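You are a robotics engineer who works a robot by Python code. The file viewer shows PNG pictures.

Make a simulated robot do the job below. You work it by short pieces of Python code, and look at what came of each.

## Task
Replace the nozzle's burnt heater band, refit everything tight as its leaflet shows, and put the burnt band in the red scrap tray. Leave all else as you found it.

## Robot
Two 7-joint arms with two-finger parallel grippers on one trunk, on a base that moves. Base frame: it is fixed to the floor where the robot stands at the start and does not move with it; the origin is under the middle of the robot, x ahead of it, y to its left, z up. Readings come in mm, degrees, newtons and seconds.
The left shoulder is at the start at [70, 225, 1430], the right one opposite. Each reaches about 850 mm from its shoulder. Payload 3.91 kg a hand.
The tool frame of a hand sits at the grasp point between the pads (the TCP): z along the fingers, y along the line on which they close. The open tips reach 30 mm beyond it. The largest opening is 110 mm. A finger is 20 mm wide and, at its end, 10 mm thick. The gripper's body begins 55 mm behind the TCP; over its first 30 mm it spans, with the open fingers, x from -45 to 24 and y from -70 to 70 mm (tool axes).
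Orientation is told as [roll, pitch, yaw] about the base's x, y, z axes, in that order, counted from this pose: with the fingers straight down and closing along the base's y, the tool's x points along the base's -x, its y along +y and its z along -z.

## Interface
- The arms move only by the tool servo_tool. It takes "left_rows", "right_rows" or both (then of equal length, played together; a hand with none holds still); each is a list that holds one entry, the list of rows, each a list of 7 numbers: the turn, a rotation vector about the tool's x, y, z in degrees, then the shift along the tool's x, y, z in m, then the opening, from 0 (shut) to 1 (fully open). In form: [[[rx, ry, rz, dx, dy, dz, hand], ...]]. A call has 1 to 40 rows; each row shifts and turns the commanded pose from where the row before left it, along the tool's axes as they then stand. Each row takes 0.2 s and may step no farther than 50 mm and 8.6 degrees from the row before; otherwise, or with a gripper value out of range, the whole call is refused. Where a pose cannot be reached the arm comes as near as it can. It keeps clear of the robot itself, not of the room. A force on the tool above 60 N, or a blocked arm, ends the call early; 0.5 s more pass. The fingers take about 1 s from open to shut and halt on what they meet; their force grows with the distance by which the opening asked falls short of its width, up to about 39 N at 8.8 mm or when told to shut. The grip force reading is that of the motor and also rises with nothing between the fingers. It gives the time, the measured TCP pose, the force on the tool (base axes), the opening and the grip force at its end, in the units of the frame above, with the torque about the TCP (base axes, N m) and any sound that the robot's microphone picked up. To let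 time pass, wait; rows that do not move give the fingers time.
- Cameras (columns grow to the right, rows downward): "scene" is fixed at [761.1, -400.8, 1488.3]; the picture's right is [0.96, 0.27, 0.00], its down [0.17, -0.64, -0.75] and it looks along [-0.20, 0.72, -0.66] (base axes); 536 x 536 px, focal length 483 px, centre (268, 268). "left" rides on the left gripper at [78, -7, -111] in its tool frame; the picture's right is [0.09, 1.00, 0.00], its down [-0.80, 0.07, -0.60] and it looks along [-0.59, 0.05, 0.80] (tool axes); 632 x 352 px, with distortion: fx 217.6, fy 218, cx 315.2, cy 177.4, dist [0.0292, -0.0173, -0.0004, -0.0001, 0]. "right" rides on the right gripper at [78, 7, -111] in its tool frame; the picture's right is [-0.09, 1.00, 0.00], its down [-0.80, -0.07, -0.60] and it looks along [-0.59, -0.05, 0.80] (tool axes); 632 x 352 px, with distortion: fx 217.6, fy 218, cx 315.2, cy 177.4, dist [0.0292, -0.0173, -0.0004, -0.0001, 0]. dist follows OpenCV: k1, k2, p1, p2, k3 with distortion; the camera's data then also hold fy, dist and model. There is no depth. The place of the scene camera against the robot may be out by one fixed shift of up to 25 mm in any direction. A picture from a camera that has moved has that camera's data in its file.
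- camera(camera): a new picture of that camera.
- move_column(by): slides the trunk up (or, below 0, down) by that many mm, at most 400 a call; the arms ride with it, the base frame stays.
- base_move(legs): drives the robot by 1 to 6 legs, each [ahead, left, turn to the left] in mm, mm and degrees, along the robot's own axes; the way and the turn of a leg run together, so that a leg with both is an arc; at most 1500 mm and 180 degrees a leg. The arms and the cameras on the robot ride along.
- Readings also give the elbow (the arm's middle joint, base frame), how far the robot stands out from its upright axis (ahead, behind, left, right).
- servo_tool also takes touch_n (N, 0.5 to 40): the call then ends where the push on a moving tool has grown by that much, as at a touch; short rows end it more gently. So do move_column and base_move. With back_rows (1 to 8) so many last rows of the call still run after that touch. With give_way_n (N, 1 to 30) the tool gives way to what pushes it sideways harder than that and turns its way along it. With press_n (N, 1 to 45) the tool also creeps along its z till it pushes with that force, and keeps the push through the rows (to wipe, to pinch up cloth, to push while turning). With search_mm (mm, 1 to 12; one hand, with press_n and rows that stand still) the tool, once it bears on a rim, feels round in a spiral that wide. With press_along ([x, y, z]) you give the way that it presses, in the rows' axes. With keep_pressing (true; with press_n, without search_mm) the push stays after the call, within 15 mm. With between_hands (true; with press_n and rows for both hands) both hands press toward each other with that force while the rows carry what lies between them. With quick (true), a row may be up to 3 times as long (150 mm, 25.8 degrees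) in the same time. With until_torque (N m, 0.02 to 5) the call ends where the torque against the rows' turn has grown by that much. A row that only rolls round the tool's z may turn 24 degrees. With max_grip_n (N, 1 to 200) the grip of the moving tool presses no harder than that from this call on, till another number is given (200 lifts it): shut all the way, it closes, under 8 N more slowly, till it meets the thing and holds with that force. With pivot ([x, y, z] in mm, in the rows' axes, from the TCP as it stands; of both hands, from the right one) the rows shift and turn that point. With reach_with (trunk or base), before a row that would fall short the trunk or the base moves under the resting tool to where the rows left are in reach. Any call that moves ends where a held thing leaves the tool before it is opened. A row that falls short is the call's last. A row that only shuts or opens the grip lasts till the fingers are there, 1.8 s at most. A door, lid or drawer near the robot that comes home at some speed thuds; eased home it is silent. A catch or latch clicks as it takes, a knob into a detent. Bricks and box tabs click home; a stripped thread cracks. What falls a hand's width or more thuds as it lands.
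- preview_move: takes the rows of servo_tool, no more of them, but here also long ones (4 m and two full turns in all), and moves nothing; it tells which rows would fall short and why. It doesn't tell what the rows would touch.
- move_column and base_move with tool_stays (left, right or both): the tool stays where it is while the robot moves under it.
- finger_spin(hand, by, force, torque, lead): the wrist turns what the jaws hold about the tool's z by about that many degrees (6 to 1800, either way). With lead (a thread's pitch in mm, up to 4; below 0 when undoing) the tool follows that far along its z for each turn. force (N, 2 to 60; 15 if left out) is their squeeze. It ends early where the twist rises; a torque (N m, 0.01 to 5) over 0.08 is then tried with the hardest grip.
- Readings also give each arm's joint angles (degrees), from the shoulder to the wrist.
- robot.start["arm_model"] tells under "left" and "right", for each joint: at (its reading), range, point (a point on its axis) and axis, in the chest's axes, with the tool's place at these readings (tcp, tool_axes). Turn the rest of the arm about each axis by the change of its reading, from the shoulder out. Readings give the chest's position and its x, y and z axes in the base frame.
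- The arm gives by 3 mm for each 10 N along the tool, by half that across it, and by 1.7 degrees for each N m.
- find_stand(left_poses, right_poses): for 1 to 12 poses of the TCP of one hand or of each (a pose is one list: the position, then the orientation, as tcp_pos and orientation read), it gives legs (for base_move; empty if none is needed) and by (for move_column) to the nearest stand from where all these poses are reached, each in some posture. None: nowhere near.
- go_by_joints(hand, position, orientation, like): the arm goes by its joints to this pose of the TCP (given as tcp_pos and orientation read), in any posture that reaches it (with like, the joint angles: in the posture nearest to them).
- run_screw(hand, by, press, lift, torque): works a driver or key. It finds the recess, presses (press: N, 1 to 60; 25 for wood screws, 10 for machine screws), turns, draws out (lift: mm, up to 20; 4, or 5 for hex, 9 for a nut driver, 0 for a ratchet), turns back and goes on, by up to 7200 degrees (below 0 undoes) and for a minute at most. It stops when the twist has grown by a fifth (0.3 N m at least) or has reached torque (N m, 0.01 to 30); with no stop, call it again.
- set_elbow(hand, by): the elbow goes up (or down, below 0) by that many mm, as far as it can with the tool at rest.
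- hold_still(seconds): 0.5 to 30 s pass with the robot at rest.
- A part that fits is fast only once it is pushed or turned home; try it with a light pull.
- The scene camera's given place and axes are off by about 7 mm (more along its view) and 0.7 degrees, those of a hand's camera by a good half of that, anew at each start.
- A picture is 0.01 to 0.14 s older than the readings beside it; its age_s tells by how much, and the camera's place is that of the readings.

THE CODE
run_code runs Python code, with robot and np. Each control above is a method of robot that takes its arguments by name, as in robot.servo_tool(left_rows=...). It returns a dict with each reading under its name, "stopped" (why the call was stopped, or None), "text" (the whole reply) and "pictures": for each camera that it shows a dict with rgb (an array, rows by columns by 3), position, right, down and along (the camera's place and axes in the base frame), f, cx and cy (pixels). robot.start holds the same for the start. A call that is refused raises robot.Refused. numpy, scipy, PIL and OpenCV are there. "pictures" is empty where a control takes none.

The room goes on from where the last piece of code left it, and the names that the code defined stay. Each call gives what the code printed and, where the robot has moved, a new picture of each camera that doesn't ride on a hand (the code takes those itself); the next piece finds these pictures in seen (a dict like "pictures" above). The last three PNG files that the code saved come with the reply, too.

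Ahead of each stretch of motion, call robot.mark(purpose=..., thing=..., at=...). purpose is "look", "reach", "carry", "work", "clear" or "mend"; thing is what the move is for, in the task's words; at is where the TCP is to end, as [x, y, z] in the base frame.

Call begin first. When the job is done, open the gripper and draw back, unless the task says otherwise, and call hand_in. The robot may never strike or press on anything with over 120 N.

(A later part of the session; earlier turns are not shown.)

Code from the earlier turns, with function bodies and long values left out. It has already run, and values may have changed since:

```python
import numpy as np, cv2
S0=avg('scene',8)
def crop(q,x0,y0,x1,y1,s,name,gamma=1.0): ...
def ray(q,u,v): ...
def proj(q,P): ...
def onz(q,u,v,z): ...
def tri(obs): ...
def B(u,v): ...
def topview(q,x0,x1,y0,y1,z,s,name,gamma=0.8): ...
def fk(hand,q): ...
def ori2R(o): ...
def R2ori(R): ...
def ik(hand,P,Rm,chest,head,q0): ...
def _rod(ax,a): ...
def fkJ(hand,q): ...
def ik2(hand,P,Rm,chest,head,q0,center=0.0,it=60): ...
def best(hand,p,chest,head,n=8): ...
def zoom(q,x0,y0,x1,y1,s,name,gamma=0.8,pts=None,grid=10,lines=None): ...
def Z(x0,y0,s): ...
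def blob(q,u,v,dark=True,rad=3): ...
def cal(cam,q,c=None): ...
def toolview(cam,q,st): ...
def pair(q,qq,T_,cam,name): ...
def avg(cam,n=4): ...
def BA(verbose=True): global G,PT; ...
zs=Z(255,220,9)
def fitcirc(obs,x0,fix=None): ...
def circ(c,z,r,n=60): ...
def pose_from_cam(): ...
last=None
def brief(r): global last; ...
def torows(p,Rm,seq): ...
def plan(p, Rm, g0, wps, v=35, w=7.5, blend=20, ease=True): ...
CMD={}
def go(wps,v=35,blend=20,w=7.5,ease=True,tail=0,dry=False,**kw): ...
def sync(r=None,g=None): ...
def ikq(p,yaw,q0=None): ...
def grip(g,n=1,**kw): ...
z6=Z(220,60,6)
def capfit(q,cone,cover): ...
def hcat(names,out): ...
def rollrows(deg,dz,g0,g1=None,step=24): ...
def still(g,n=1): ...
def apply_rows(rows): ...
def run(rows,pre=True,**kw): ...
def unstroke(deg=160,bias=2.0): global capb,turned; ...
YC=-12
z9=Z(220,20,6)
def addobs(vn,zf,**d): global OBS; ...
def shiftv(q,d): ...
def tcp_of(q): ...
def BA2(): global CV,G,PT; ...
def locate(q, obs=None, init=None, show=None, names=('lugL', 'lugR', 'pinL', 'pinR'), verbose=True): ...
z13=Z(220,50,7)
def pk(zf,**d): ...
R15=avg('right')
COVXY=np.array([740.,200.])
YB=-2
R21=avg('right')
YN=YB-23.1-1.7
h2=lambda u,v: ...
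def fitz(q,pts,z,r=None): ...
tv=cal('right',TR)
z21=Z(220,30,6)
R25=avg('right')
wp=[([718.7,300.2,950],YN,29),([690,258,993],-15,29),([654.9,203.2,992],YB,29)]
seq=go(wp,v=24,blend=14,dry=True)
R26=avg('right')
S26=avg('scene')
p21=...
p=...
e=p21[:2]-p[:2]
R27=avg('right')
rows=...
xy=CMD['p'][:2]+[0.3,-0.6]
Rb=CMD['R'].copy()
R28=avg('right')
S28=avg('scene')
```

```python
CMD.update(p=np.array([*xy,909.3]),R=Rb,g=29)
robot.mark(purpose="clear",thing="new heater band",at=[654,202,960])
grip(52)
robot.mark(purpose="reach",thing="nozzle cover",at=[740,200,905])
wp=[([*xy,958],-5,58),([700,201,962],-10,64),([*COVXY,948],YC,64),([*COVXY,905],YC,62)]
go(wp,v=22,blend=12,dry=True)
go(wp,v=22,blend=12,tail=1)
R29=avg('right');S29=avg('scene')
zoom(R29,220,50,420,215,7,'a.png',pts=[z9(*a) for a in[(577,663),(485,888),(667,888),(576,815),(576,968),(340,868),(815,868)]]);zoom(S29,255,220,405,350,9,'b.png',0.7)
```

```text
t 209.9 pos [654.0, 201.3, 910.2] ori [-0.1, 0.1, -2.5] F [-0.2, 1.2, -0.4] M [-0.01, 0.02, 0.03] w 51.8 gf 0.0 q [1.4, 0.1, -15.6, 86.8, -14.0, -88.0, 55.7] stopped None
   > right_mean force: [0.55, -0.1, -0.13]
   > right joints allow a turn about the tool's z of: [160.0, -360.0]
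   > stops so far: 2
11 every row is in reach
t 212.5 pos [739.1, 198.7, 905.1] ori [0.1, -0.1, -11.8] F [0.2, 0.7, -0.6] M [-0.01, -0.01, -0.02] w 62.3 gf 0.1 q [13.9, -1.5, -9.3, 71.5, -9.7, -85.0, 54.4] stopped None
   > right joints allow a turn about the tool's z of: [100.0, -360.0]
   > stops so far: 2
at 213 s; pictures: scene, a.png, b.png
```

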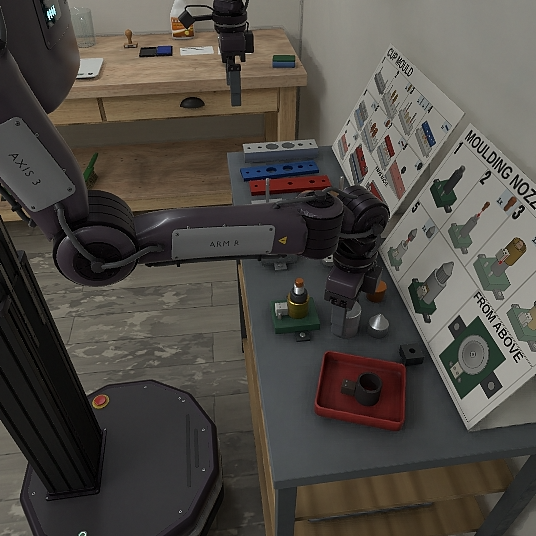

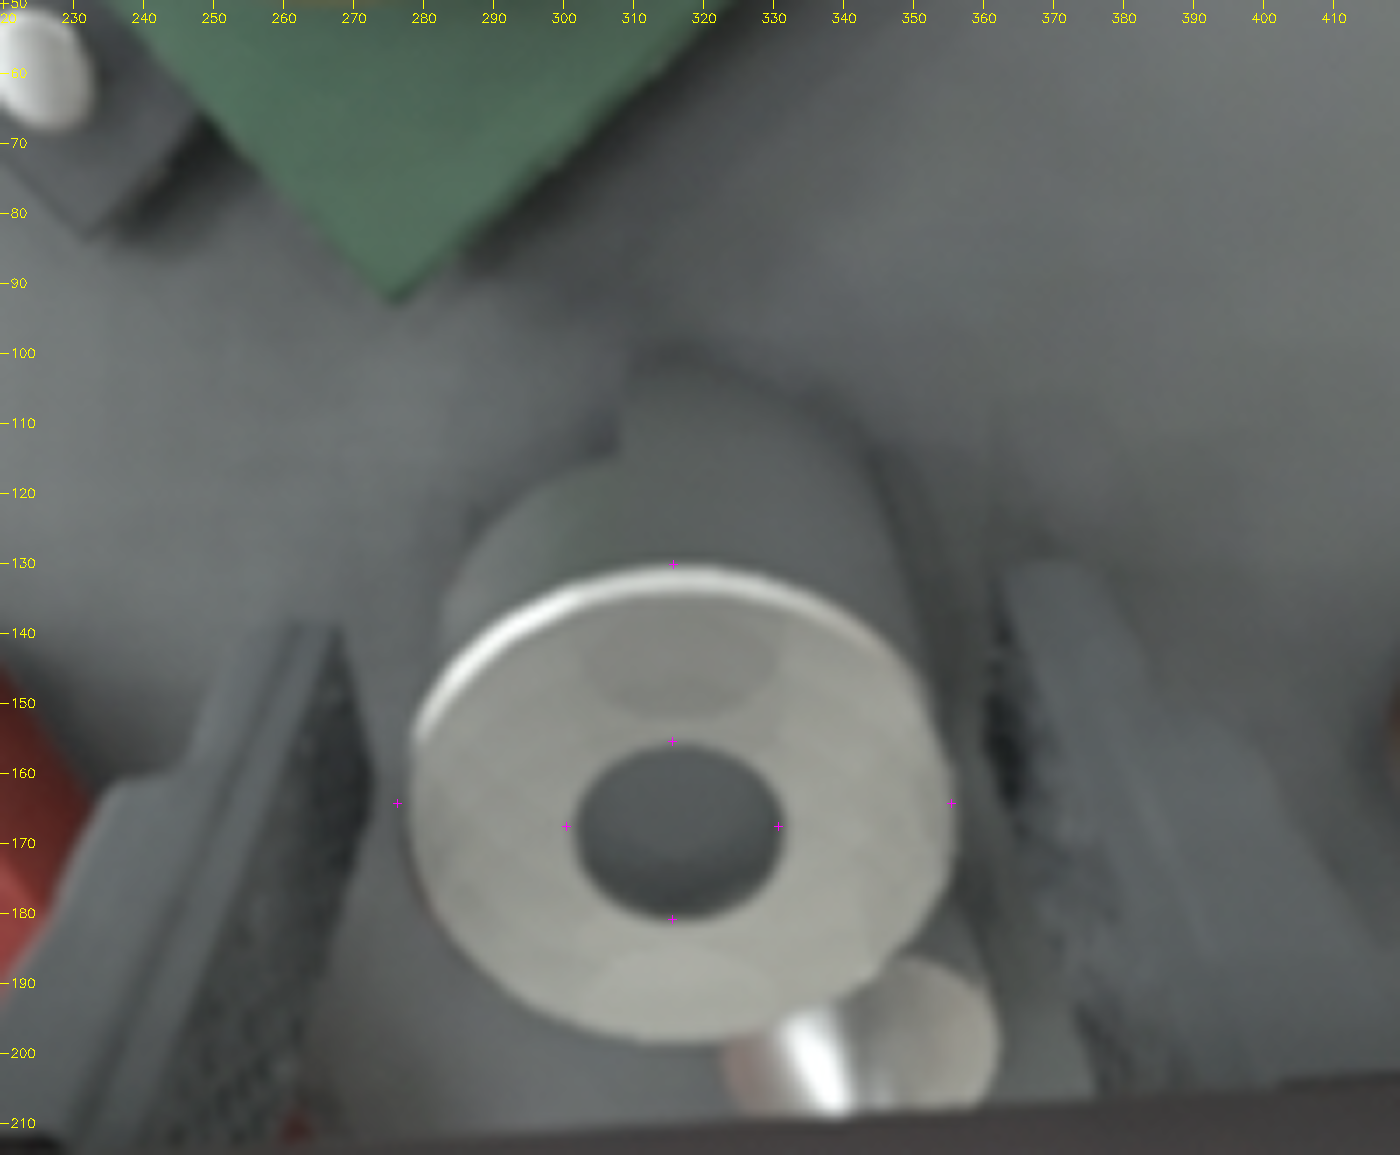

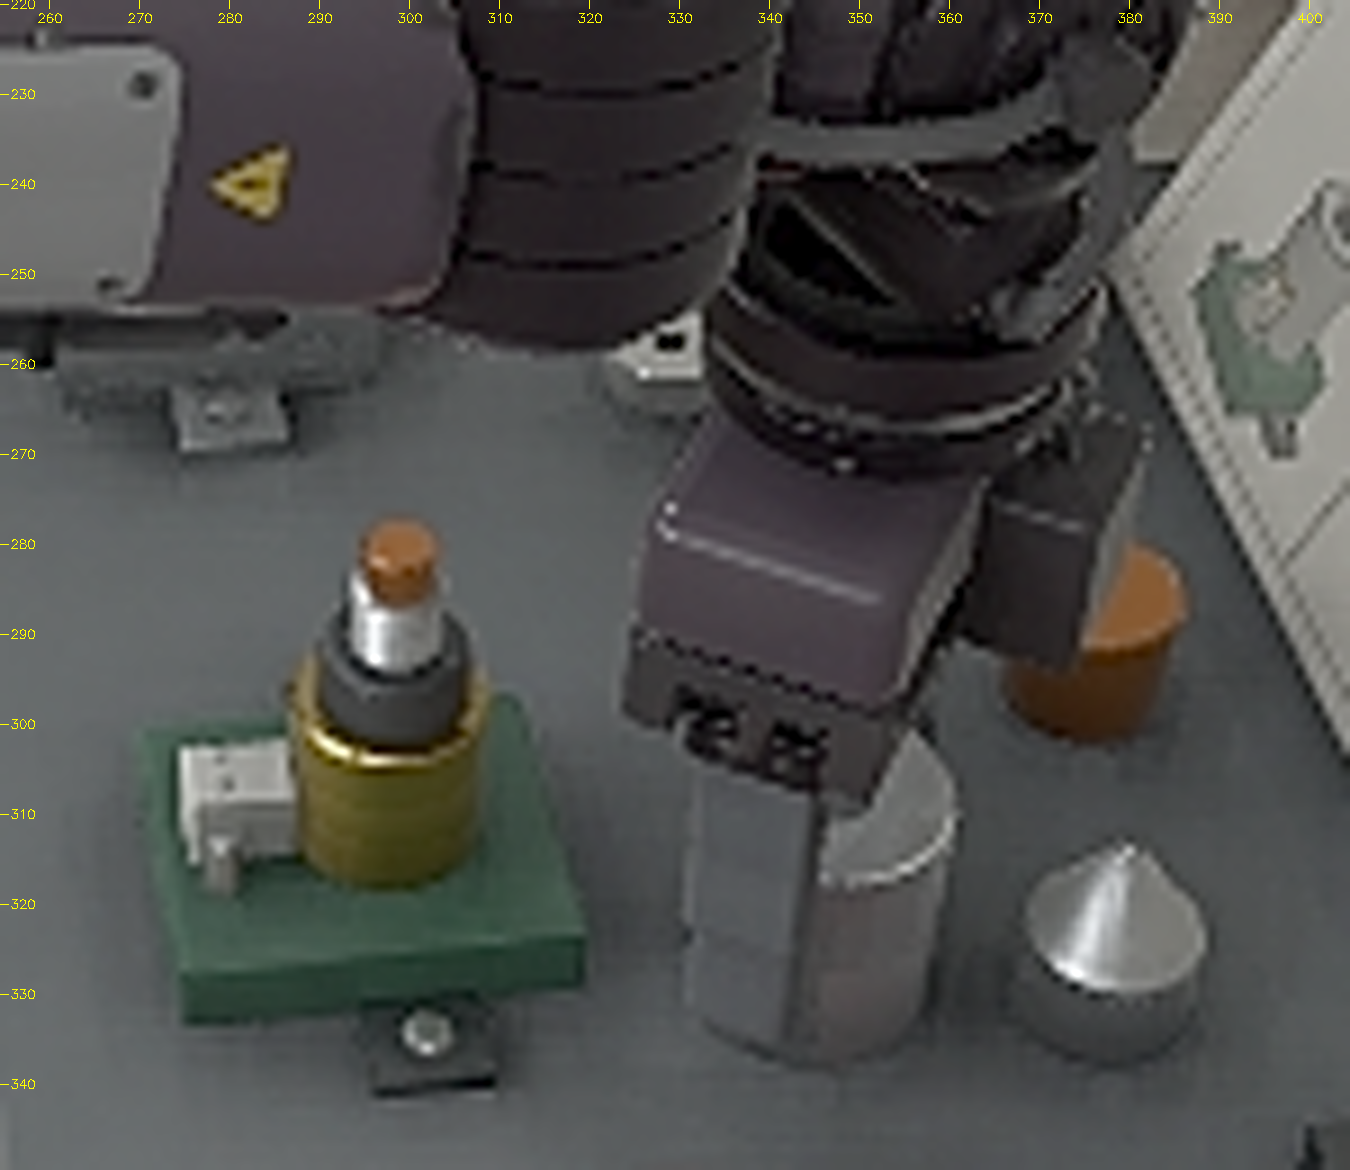

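```python
grip(40);grip(40,1)
robot.mark(purpose="carry",thing="nozzle cover",at=[654,202,923])
wp=[([*COVXY,965],YC,40),([705,201,1005],YC,40),([654.8,202.6,1005],YC,40)]
go(wp,v=22,blend=14,dry=True)
go(wp,v=22,blend=14,tail=2)
R30=avg('right')
ref16=[(776,295),(499,285),(386,386),(577,663),(485,888),(667,888),(576,815),(576,968),(528,500),(526,560)]
zoom(R30,220,20,420,215,6,'a.png',pts=[z9(*a) for a in ref16])
```

```text
t 213.5 pos [738.9, 198.6, 905.2] ori [0.0, -0.1, -11.8] F [0.9, 0.3, -0.7] M [0.01, 0.01, -0.02] w 48.7 gf 32.1 q [13.9, -1.5, -9.4, 71.5, -9.7, -85.1, 54.5] stopped None
   > right_mean force: [0.25, 0.07, -0.08]
   > right joints allow a turn about the tool's z of: [100.0, -360.0]
   > stops so far: 2
t 213.8 pos [738.9, 198.6, 905.2] ori [0.0, -0.1, -11.8] F [0.1, 0.4, 0.6] M [-0.01, 0.0, 0.03] w 48.2 gf 31.7 q [13.9, -1.5, -9.4, 71.5, -9.6, -85.1, 54.5] stopped None
   > right_mean force: [0.0, 0.11, 0.15]
   > right joints allow a turn about the tool's z of: [100.0, -360.0]
   > stops so far: 2
10 every row is in reach
t 216.4 pos [655.9, 199.9, 1004.6] ori [0.0, -0.1, -11.8] F [0.1, 0.1, -0.8] M [0.0, -0.01, 0.01] w 48.2 gf 31.4 q [1.0, -2.3, -14.8, 101.9, -8.4, -103.2, 58.4] stopped None
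   > right_mean force: [-0.27, -0.41, -0.66]
   > right joints allow a turn about the tool's z of: [170.0, -40.0]
   > stops so far: 2
at 216 s; pictures: scene, a.png
```

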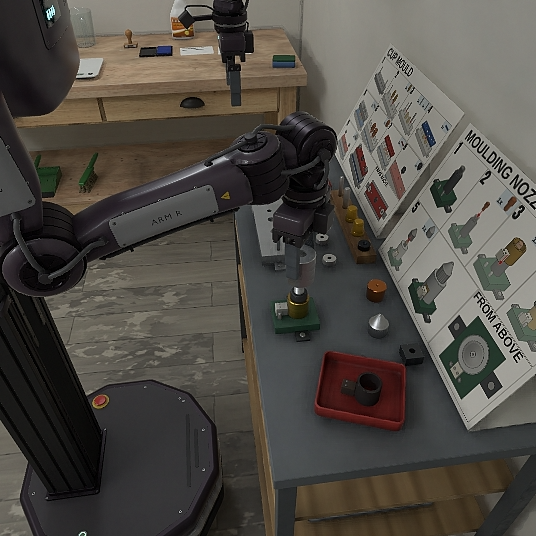

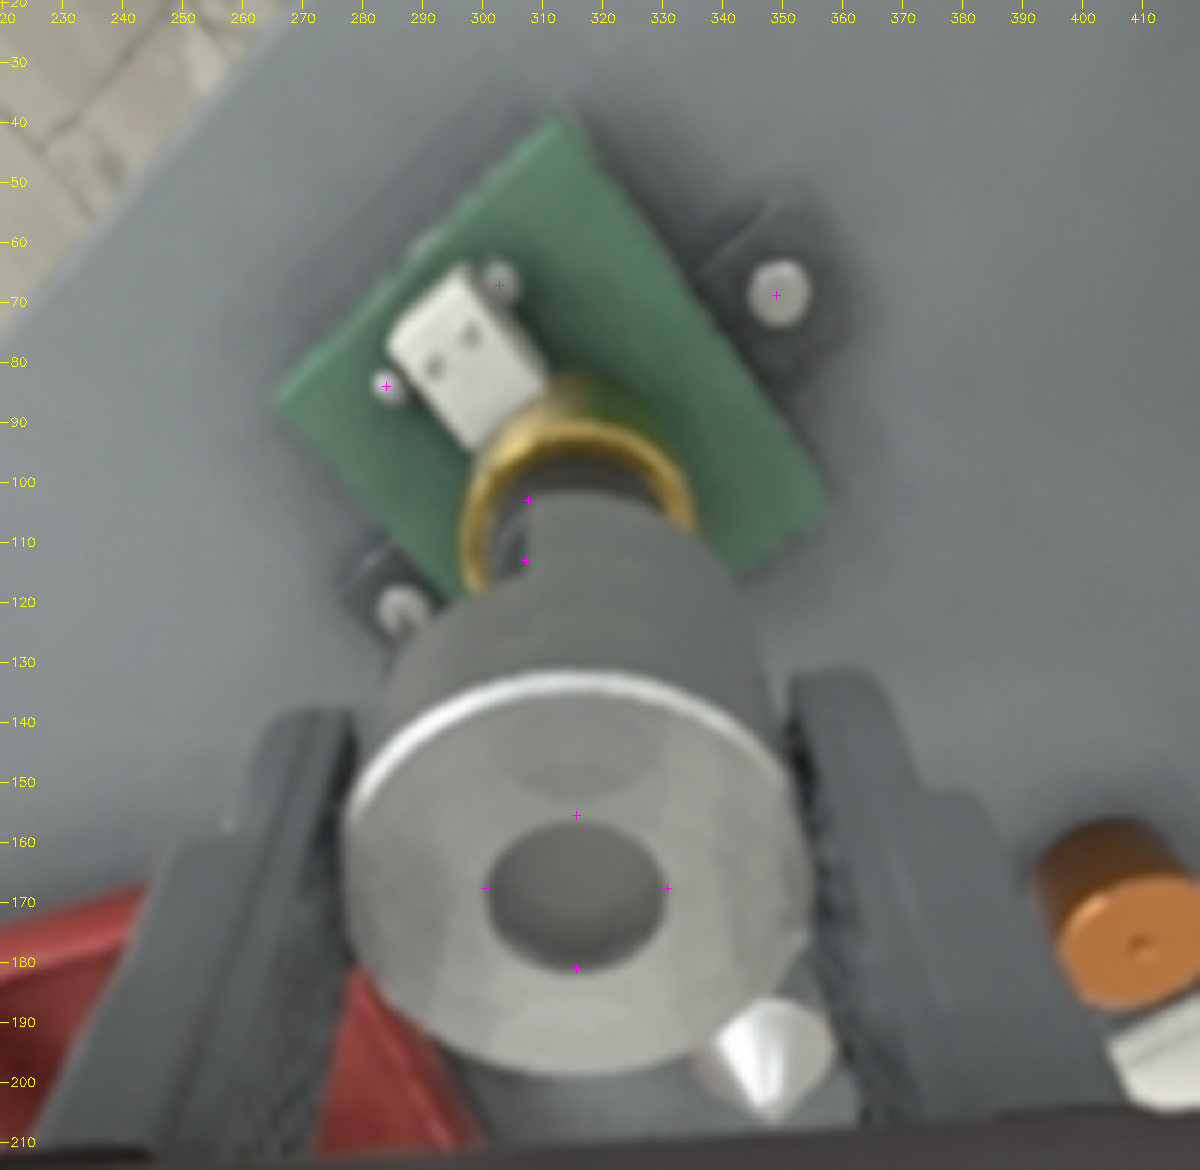

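```python
go([([654.3,202.9,975],YC-0.7,40)],v=10,ease=False)
r=run([[0,0,0,0,0,0.005,40/110]]*4+[[0,0,0,0,0,0.004,40/110]],touch_n=6)
R31=avg('right');z15=Z(220,40,5)
zoom(R31,220,40,420,215,7,'a.png',pts=[z15(*a) for a in[(688,207),(400,200),(283,303),(483,661),(404,638),(555,638),(480,580),(480,707)]])
zoom(R15,220,40,420,215,7,'b.png')
```

```text
t 217.5 pos [654.0, 201.6, 973.6] ori [0.0, 0.0, -12.3] F [0.1, 0.3, -1.1] M [0.03, 0.01, 0.01] w 48.2 gf 31.4 q [0.6, -1.4, -15.6, 97.7, -7.8, -98.4, 59.2] stopped None
   > right joints allow a turn about the tool's z of: [170.0, -50.0]
   > stops so far: 2
t 219.0 pos [654.8, 201.3, 952.1] ori [0.0, 0.0, -12.3] F [0.0, 0.0, -0.5] M [-0.05, -0.03, 0.03] w 48.2 gf 31.1 q [0.5, -0.8, -16.0, 94.2, -7.5, -94.7, 59.3] stopped None
   > right joints allow a turn about the tool's z of: [180.0, -290.0]
   > stops so far: 2
at 219 s; pictures: scene, a.png, b.png
```

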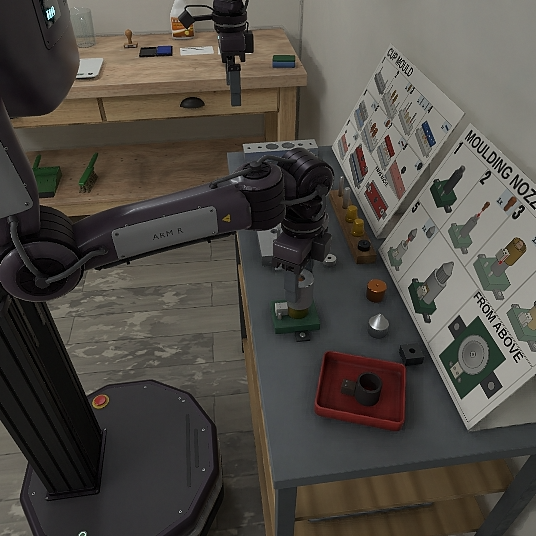

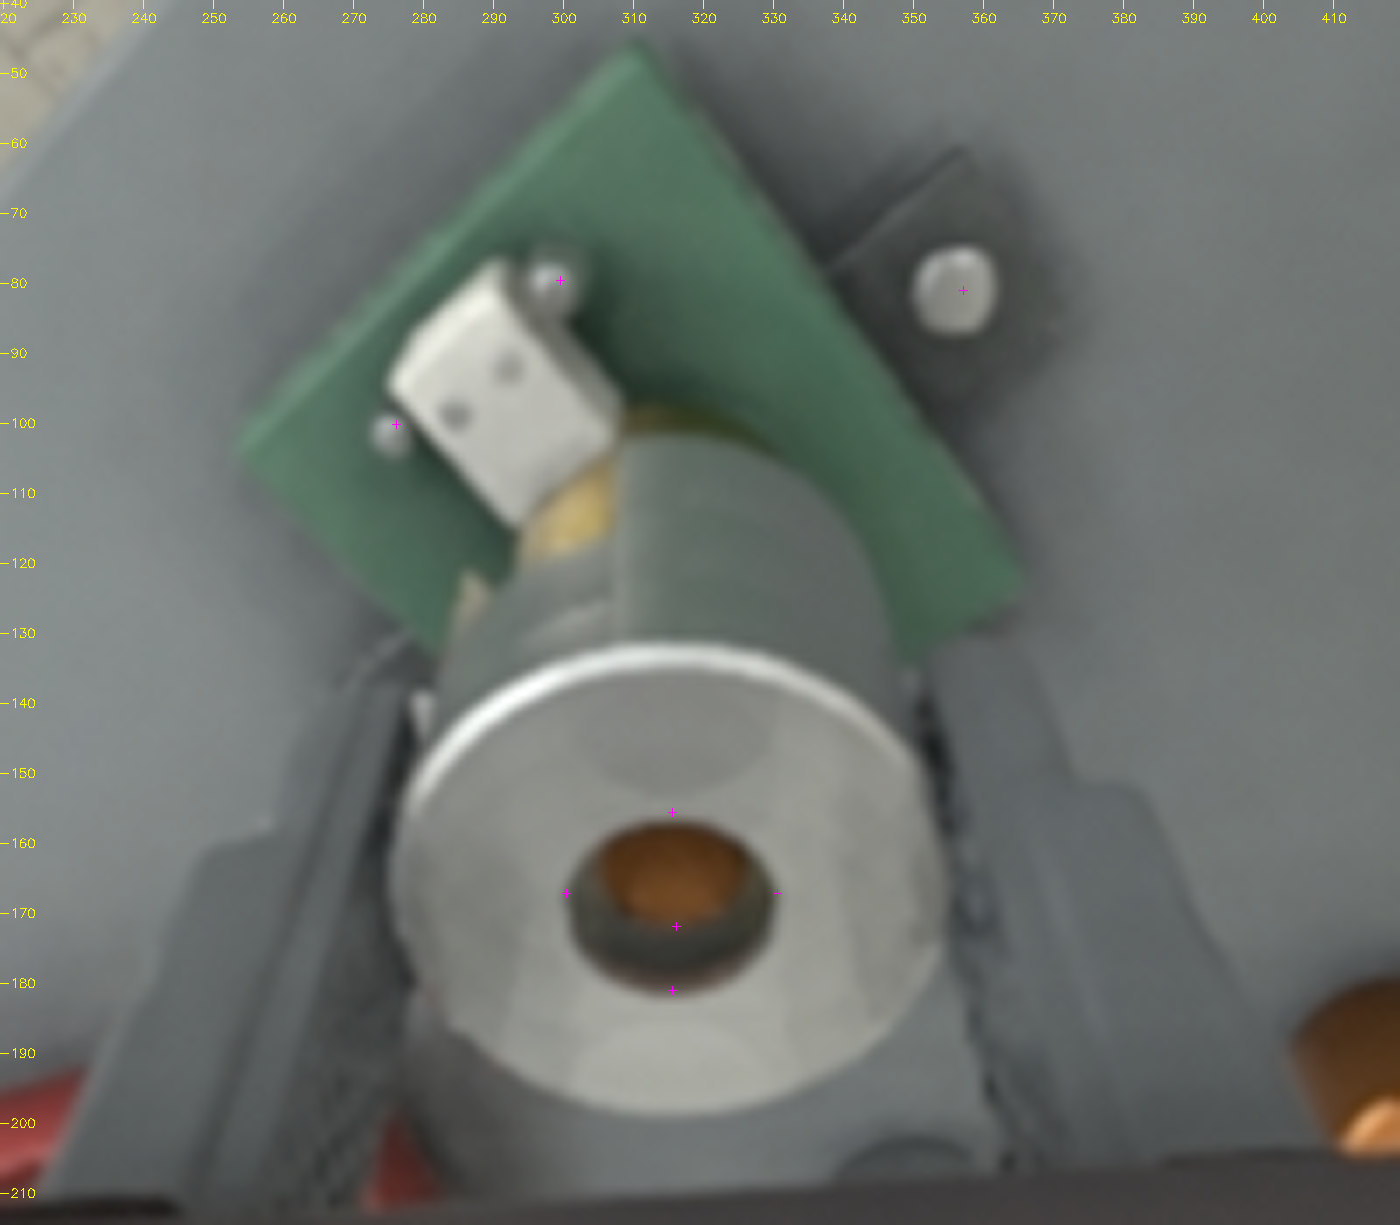

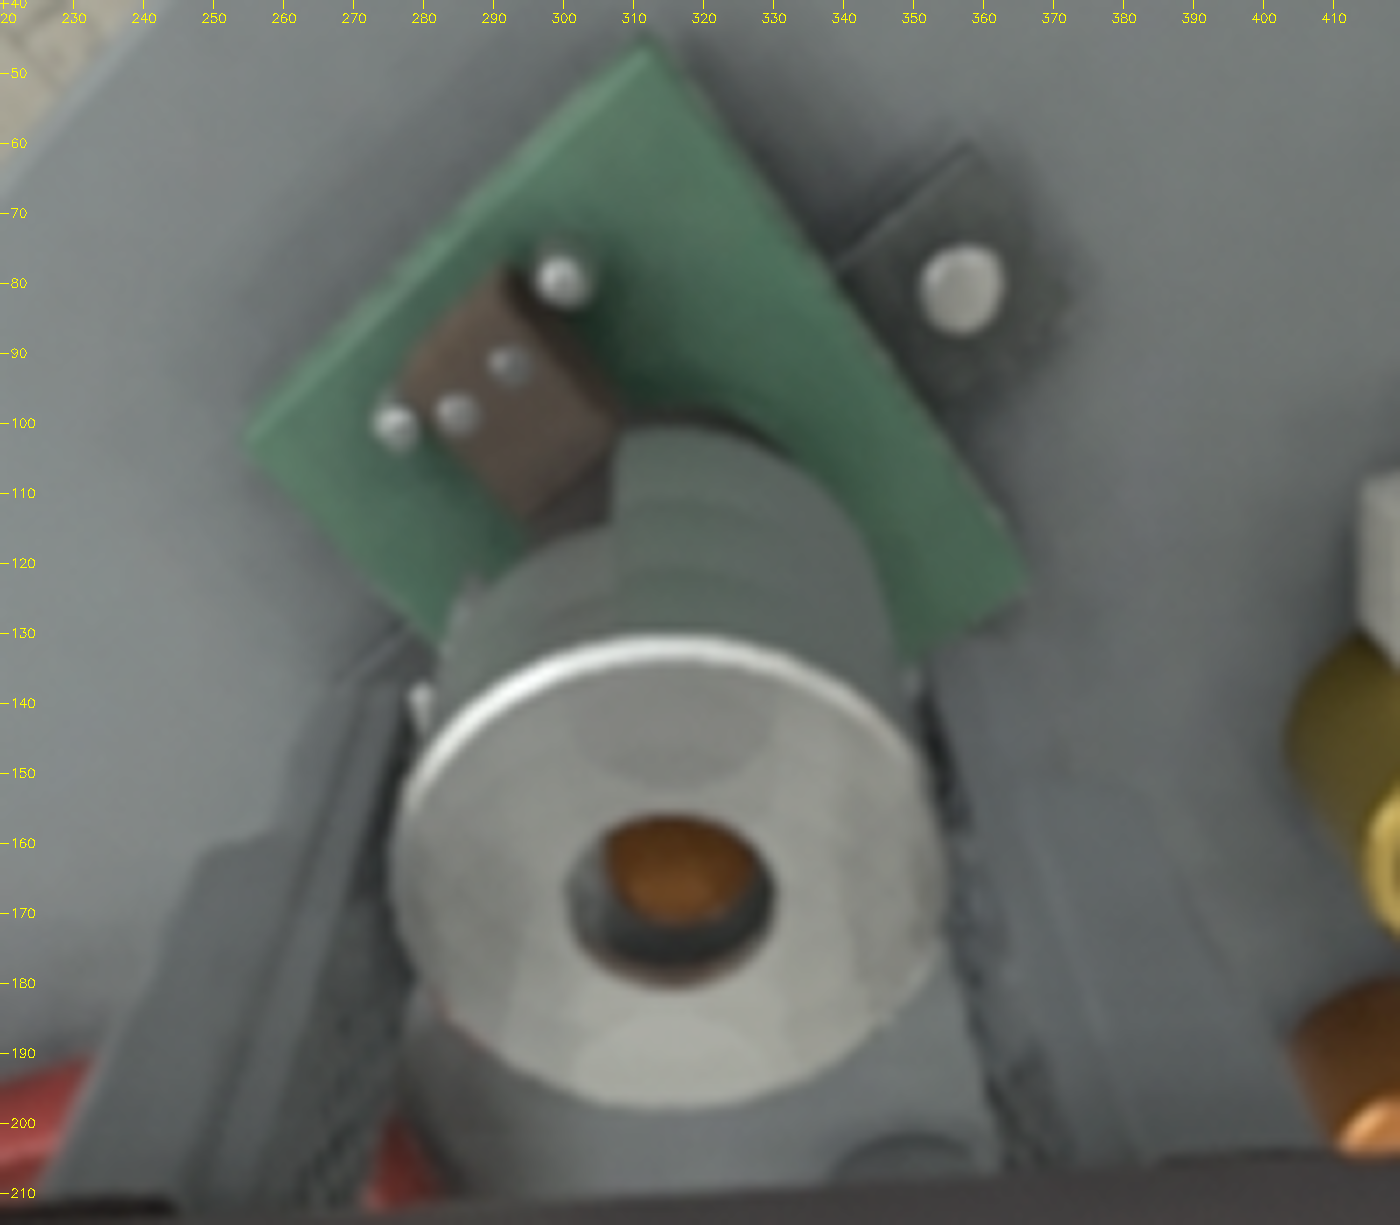

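```python
xy=CMD['p'][:2]+[-0.3,0];Rb=CMD['R'].copy()
rows=torows(CMD['p'],CMD['R'],[(CMD['p']+[-0.3,0,-3],CMD['R'],40)])+[[0,0,0,0,0,0.003,40/110]]*7+[[0,0,0,0,0,0.0015,40/110]]*6
r=run(rows,touch_n=8)
R32=avg('right');S32=avg('scene');zoom(R32,220,50,420,215,7,'a.png',pts=[z13(*a) for a in[(997,281),(536,283),(352,441),(672,564),(673,1057)]]);zoom(S32,255,220,405,350,9,'b.png',0.7)
```

```text
t 222.3 pos [654.6, 201.1, 923.6] ori [0.0, 0.0, -12.3] F [0.4, -0.6, -1.2] M [-0.02, 0.03, 0.01] w 48.2 gf 31.3 q [0.8, -0.3, -16.5, 89.7, -7.0, -90.3, 59.3] stopped stopped in row 14 (right hand): the force on the tool changed by as much as was asked; the commanded pose now lies on the row's line, as far along as the tool got
   > right joints allow a turn about the tool's z of: [170.0, -300.0]
   > stops so far: 2
   > stopped in row 14 (right hand): the force on the tool changed by as much as was asked; the commanded pose now lies on the row's line, as far along as the tool got
at 222 s; pictures: scene, a.png, b.png
```

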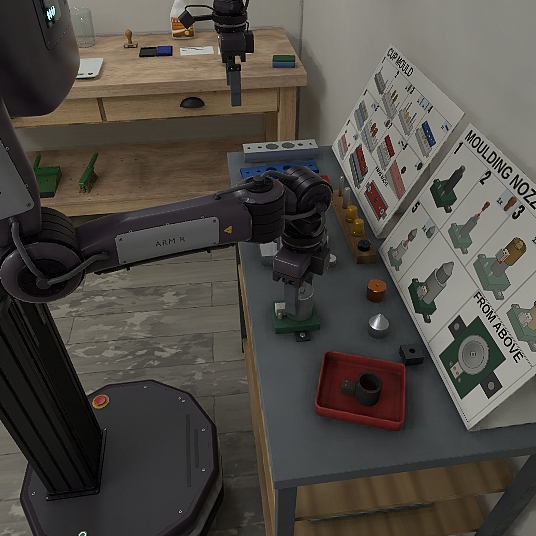

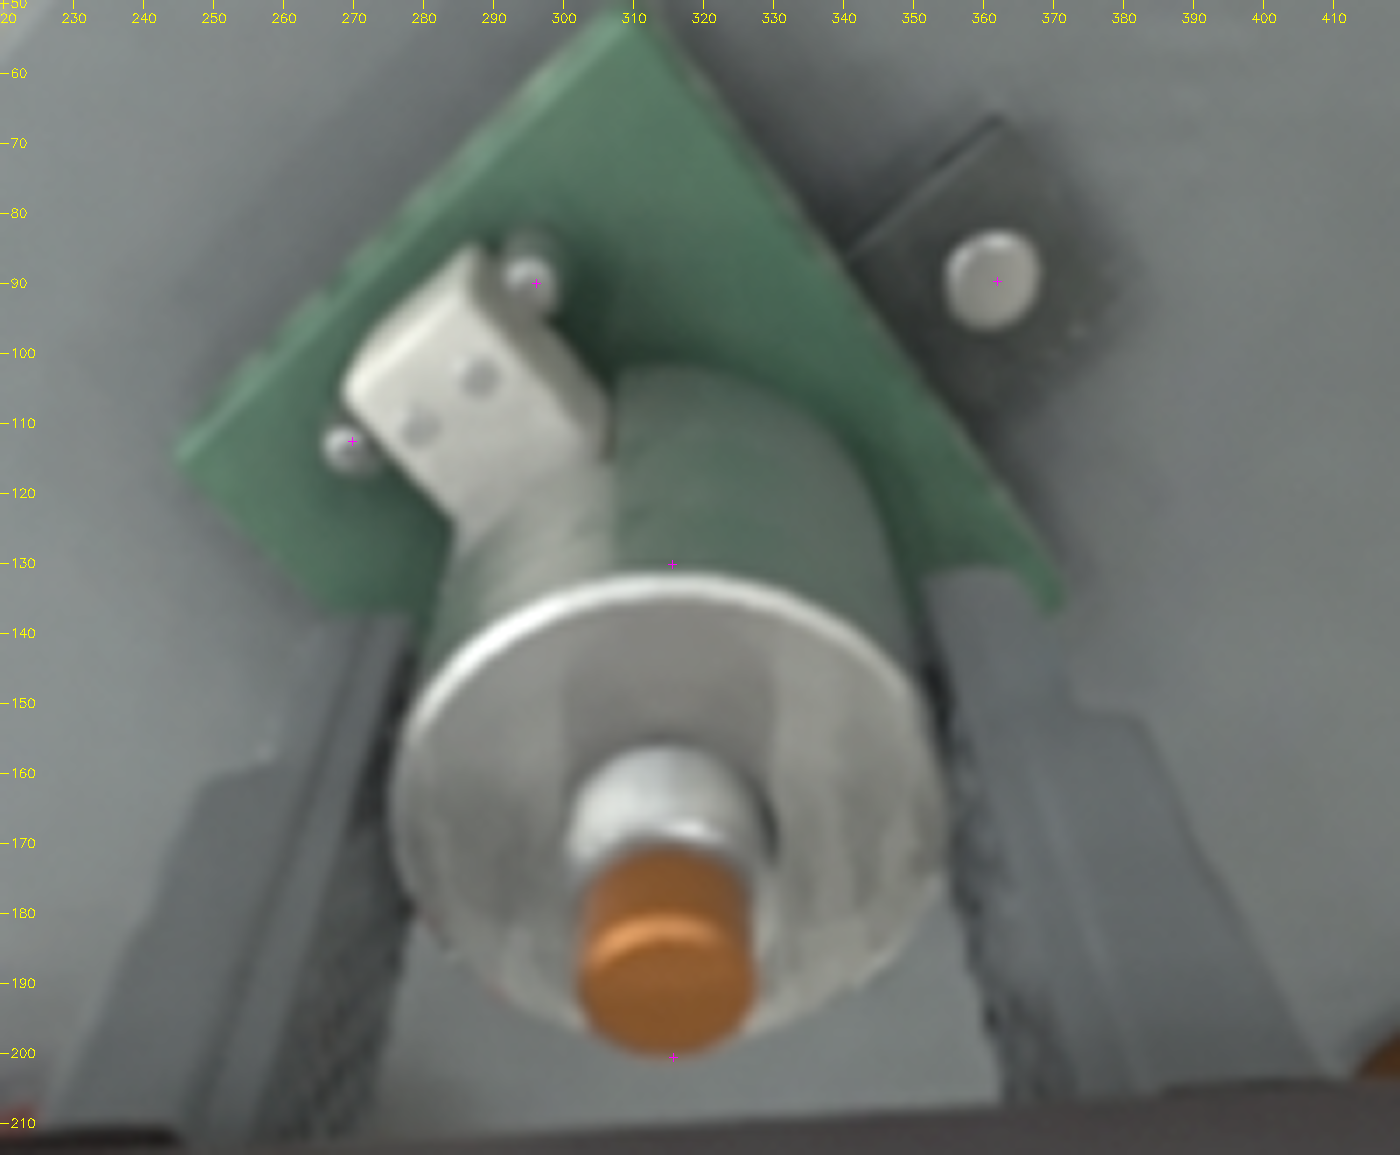

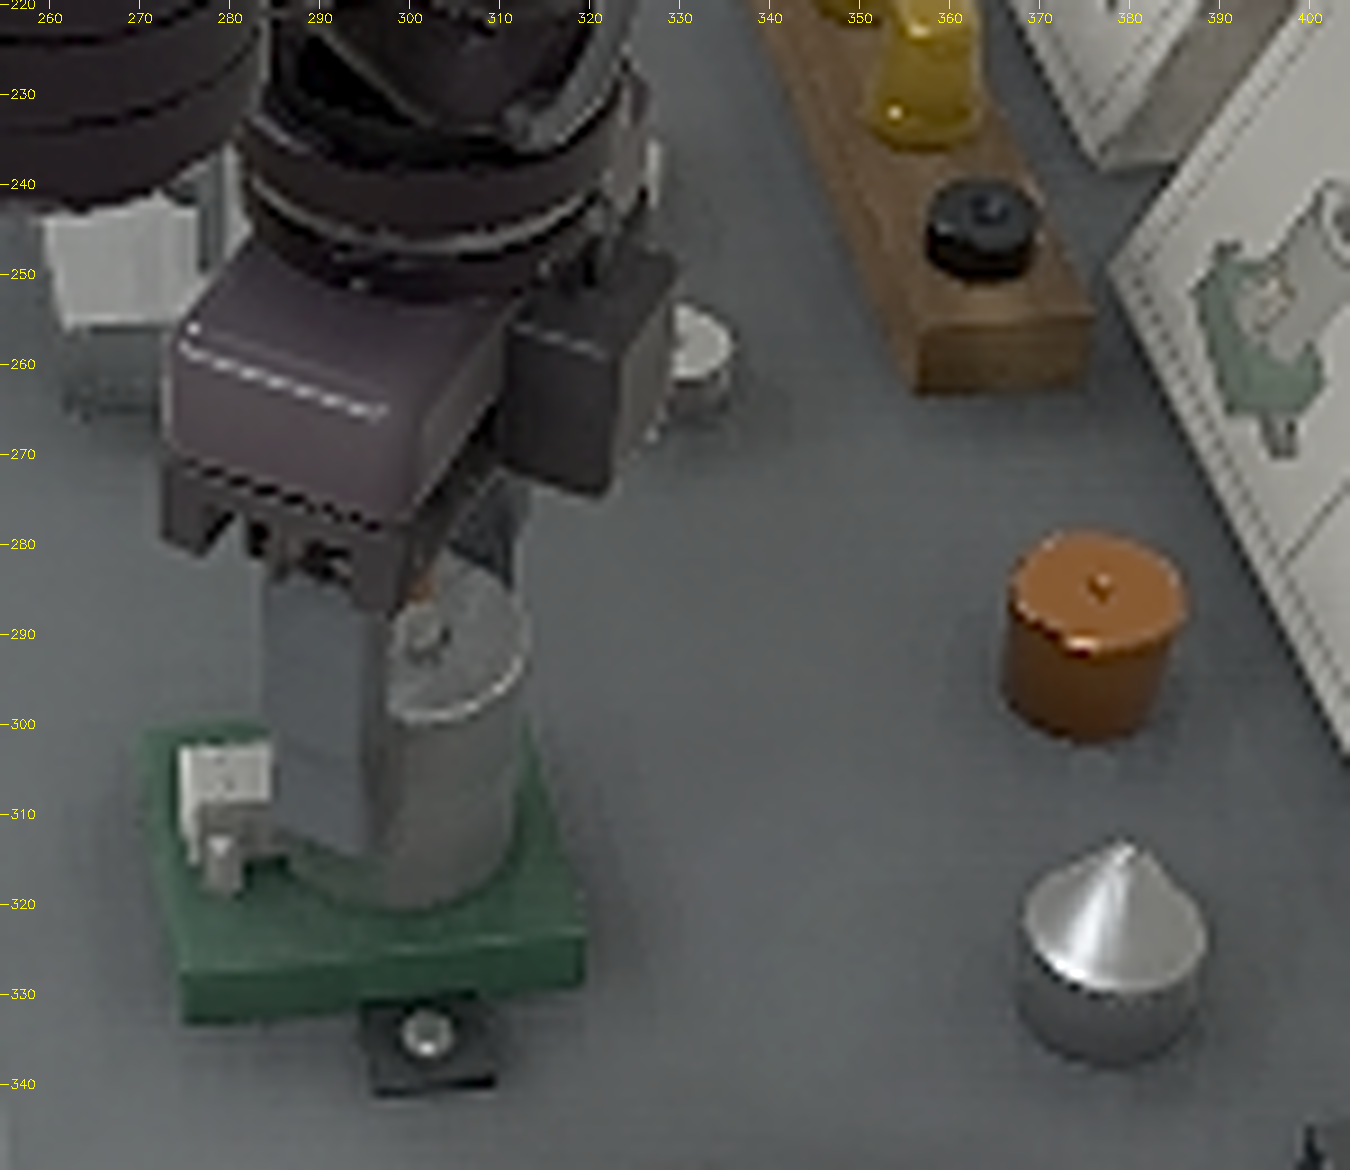

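```python
CMD.update(p=np.array([*xy,923.2]),R=Rb,g=40)
robot.mark(purpose="clear",thing="nozzle cover",at=[654,202,965])
grip(62)
robot.mark(purpose="reach",thing="nozzle cap",at=[797,207,884])
YK=-5
wp=[([*xy,968],-12,62),([720,204,968],-10,58),([797.3,207.3,930],YK,50),([797.3,207.3,884.5],YK,48)]
go(wp,v=24,blend=14,dry=True)
go(wp,v=24,blend=14,tail=2)
R33=avg('right');S33=avg('scene')
zoom(R33,220,60,420,215,6,'a.png',pts=[z6(*a) for a in[(575,478),(420,615),(735,610),(580,757)]]);zoom(S33,255,220,405,350,9,'b.png',0.7)
```

```text
t 223.2 pos [654.2, 201.1, 923.1] ori [-0.1, 0.1, -12.8] F [0.6, -0.2, 0.7] M [0.03, 0.03, 0.03] w 62.0 gf 0.1 q [0.8, -0.3, -16.6, 89.5, -6.7, -90.2, 59.7] stopped None
   > right_mean force: [-0.04, -0.22, -0.05]
   > right joints allow a turn about the tool's z of: [170.0, -300.0]
   > stops so far: 2
13 every row is in reach
t 226.8 pos [798.4, 206.5, 883.0] ori [0.1, 0.0, -4.9] F [-0.7, -0.6, -0.3] M [-0.01, -0.01, -0.02] w 48.2 gf 0.1 q [27.8, -1.7, -7.4, 49.4, -9.1, -76.7, 44.7] stopped None
   > right_mean force: [-0.3, -0.15, 0.16]
   > right joints allow a turn about the tool's z of: [100.0, -350.0]
   > stops so far: 2
at 227 s; pictures: scene, a.png, b.png
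```

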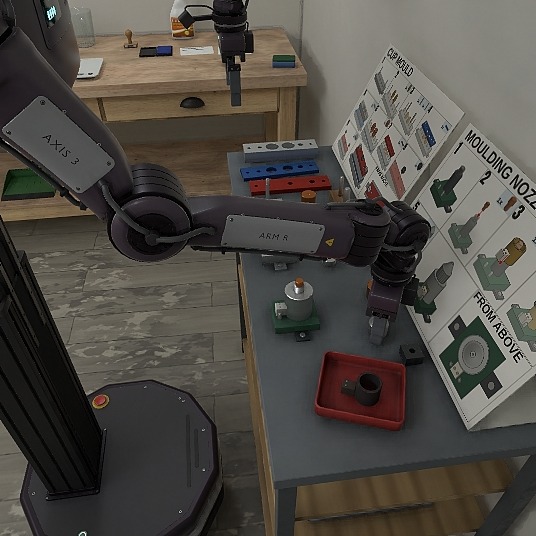

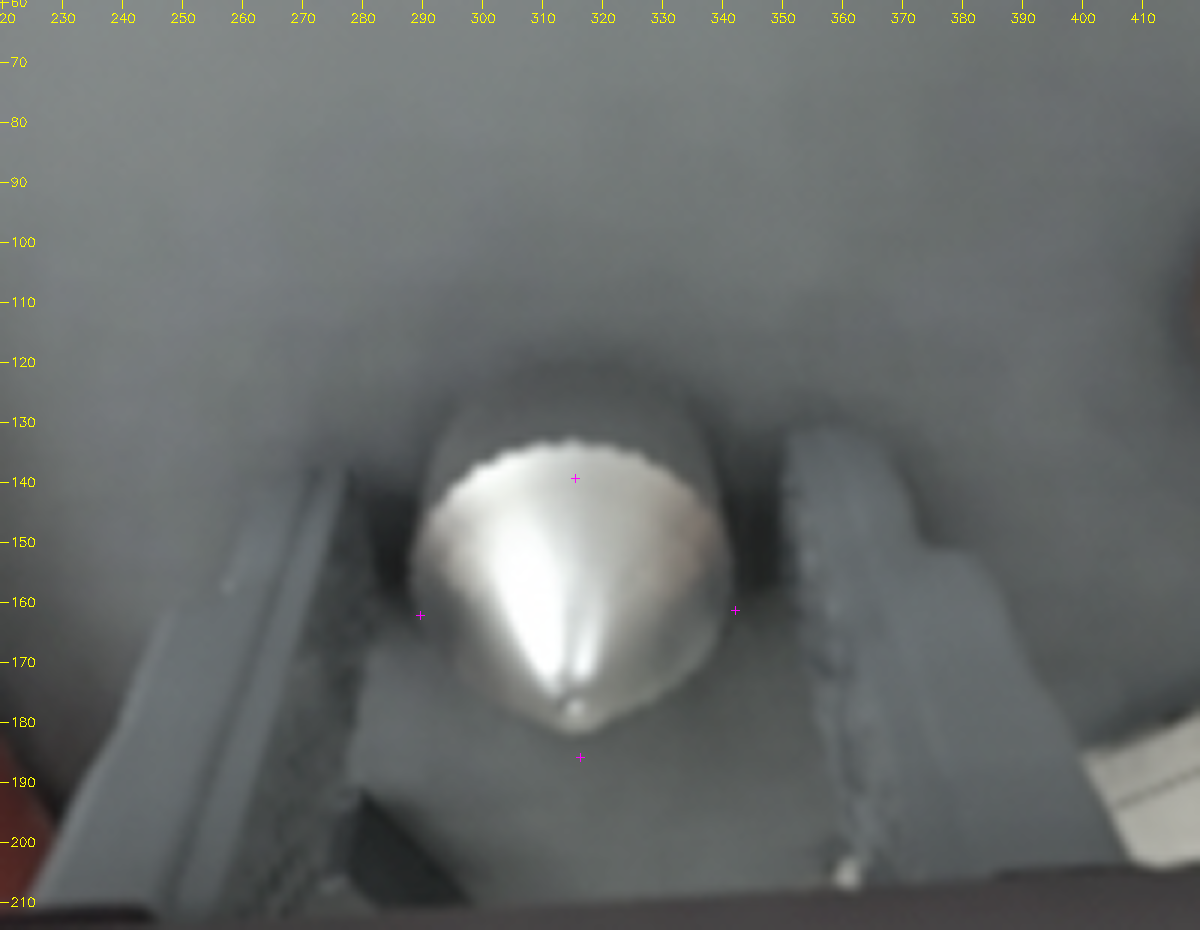

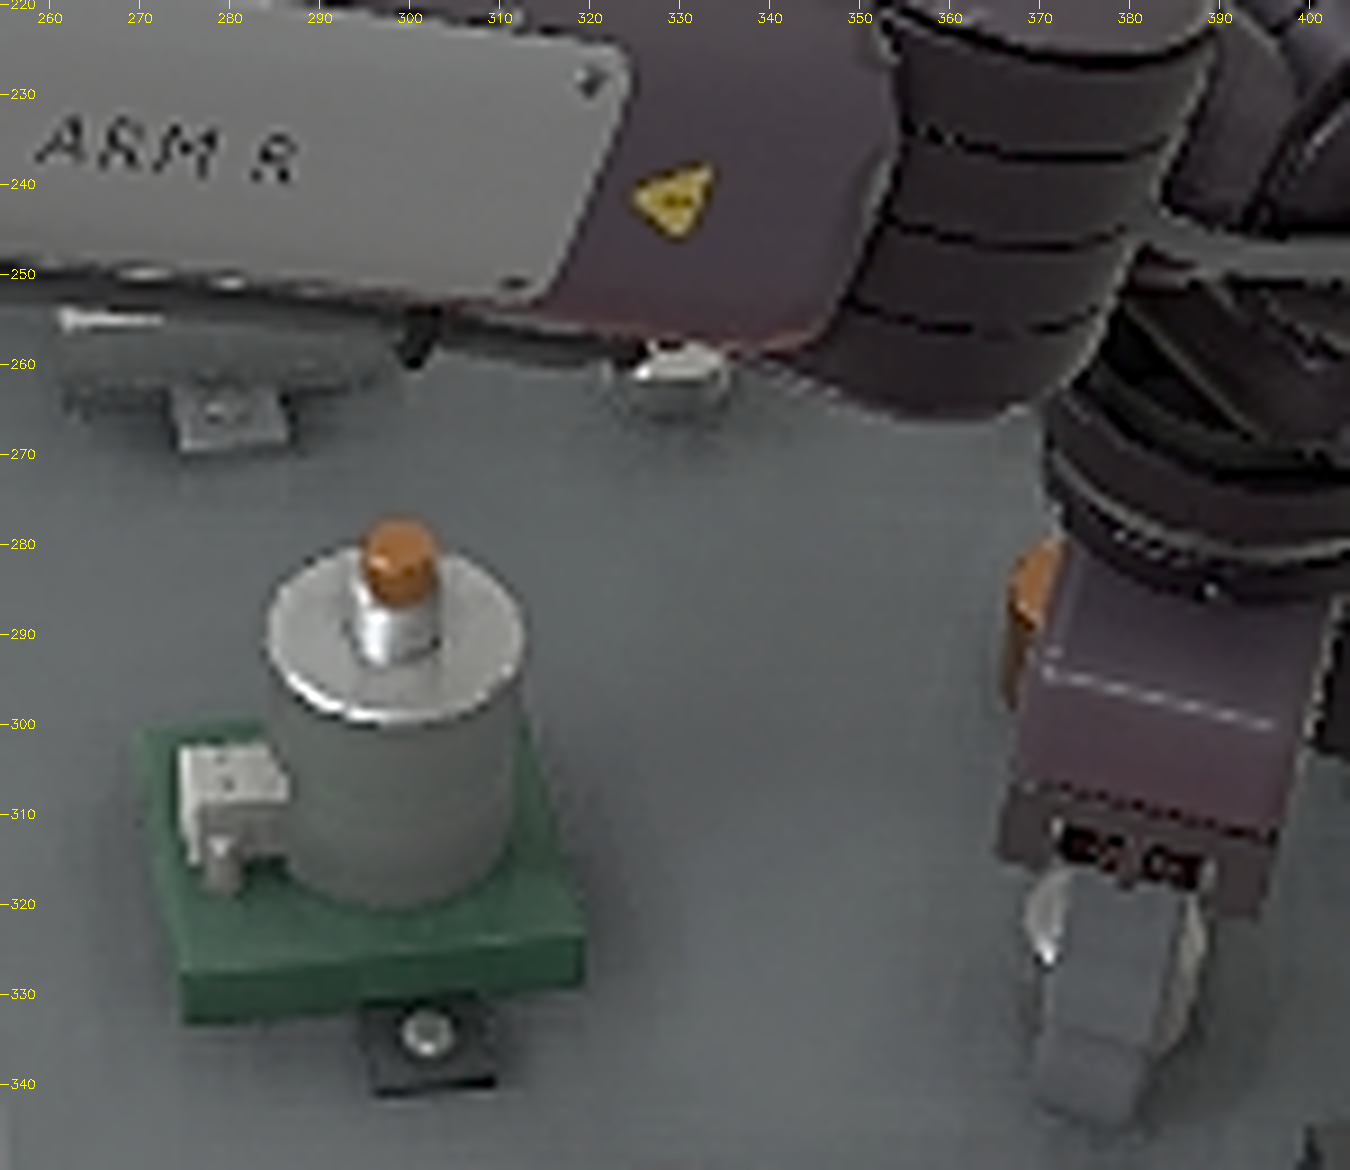

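```python
p33=(tcp_of(R33)[0]+np.array(last['right_tcp_pos'])+CMD['p'])/3;print(p33)
print('R5',fitz(tv,[z6(*a) for a in[(575,479),(490,503),(660,500),(420,615),(735,610)]],10.25,17.2))
print('R10',fitz(tv,[z6(*a) for a in[(577,475),(490,497),(660,493)]],880.8-875.1,17.2))
print('R9',fitz(tv,[z9(*a) for a in[(577,716),(490,738),(660,734)]],880.8-875.1,17.2))
for dz in(-0.7,0,0.7):
    print('now',fitz(tv,[z6(*a) for a in[(572,440),(490,461),(655,457),(409,580),(734,590)]],p33[2]-875.1+dz,17.2))
```

```text
[797.77 206.72 883.99]
R5 (array([-1.76, -0.06, 15.  ]), array([ 0.1, -0.1, -0.1, -0. , -0. ]))
R10 (array([ 1.05,  0.25, 15.  ]), array([-0.,  0.,  0.]))
R9 (array([ 0.95,  0.24, 15.  ]), array([-0.,  0.,  0.]))
now (array([ 3.6 , -0.17, 15.  ]), array([-0. , -0.2,  0.2,  0. , -0.2]))
now (array([ 3.29, -0.19, 15.  ]), array([-0. , -0.2,  0.2,  0.1, -0.1]))
now (array([ 2.97, -0.21, 15.  ]), array([-0. , -0.2,  0.2,  0.2,  0. ]))
at 227 s; pictures: none, as the robot has not moved
```

```python
cS=cal('scene',S0)
print('scene cap',fitz(cS,[zs(*a) for a in[(1023,925),(1208,935),(1112,990)]],875.1,17.2),'scene cap on nozzle',fitz(cS,[zs(*a) for a in[(313,540),(495,548),(402,603)]],945.4,17.2))
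run([[0,0,0,0.003,0,0,43/110],[0,0,0,0,0,0,41/110]])
grip(25);grip(25,1)
R34=avg('right');zoom(R34,220,60,420,215,6,'c.png',pts=[z6(*a) for a in[(575,478),(420,615),(735,610),(580,757)]])
robot.mark(purpose="carry",thing="nozzle cap",at=[654,202,961])
wp=[([*CMD['p'][:2],935],YK,25),([715,204,986],YK,25),([654.6,202.7,986],YK,25)]
seq=go(wp,v=24,blend=16,dry=True);print(np.array([s[0] for s in seq]))
go(wp,v=24,blend=16,tail=2)
R35=avg('right');S35=avg('scene');zoom(R35,220,30,420,215,6,'a.png');zoom(S35,255,220,405,350,9,'b.png',0.7)
```

```text
scene cap (array([795.92, 206.76,  15.  ]), array([ 0.4,  0.4, -0.1])) scene cap on nozzle (array([654.79, 201.73,  15.  ]), array([-0.2, -0.2,  0. ]))
t 227.5 pos [796.0, 208.2, 883.1] ori [0.0, 0.0, -4.9] F [0.4, 0.3, -0.3] M [0.0, 0.03, 0.01] w 41.4 gf 0.1 q [27.2, -1.7, -7.6, 50.3, -9.1, -77.1, 44.9] stopped None
   > right joints allow a turn about the tool's z of: [100.0, -350.0]
   > stops so far: 2
t 228.1 pos [795.5, 208.2, 883.2] ori [0.0, 0.0, -5.0] F [1.0, -0.1, -0.3] M [0.01, -0.04, -0.01] w 33.2 gf 31.3 q [27.0, -1.7, -7.7, 50.5, -9.0, -77.2, 45.0] stopped None
   > right_mean force: [0.35, -0.01, 0.34]
   > right joints allow a turn about the tool's z of: [100.0, -350.0]
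   > stops so far: 2
t 228.4 pos [795.5, 208.2, 883.2] ori [0.0, 0.0, -5.0] F [1.0, 0.7, 0.0] M [0.09, 0.01, -0.04] w 33.2 gf 31.5 q [27.0, -1.7, -7.6, 50.6, -9.0, -77.2, 44.9] stopped None
   > right_mean force: [0.94, 0.26, -0.51]
   > right joints allow a turn about the tool's z of: [100.0, -350.0]
   > stops so far: 2
11 every row is in reach
[[794.31 207.56 895.42]
 [794.31 207.56 917.26]
 [788.85 207.32 936.11]
 [772.52 206.58 949.02]
 [754.16 205.76 960.82]
 [735.81 204.93 972.62]
 [716.99 204.16 982.88]
 [696.08 203.59 986.  ]
 [674.25 203.12 986.  ]
 [660.06 202.82 986.  ]
 [654.6  202.7  986.  ]]
t 231.3 pos [657.4, 201.1, 986.2] ori [0.0, 0.1, -4.9] F [-0.7, -0.1, -1.3] M [0.01, -0.01, 0.01] w 33.2 gf 32.1 q [1.0, -1.8, -15.0, 98.9, -8.2, -100.4, 51.6] stopped None
   > right_mean force: [-0.03, 0.05, -1.35]
   > right joints allow a turn about the tool's z of: [180.0, -40.0]
   > stops so far: 2
at 231 s; pictures: scene, c.png, a.png, b.png
```

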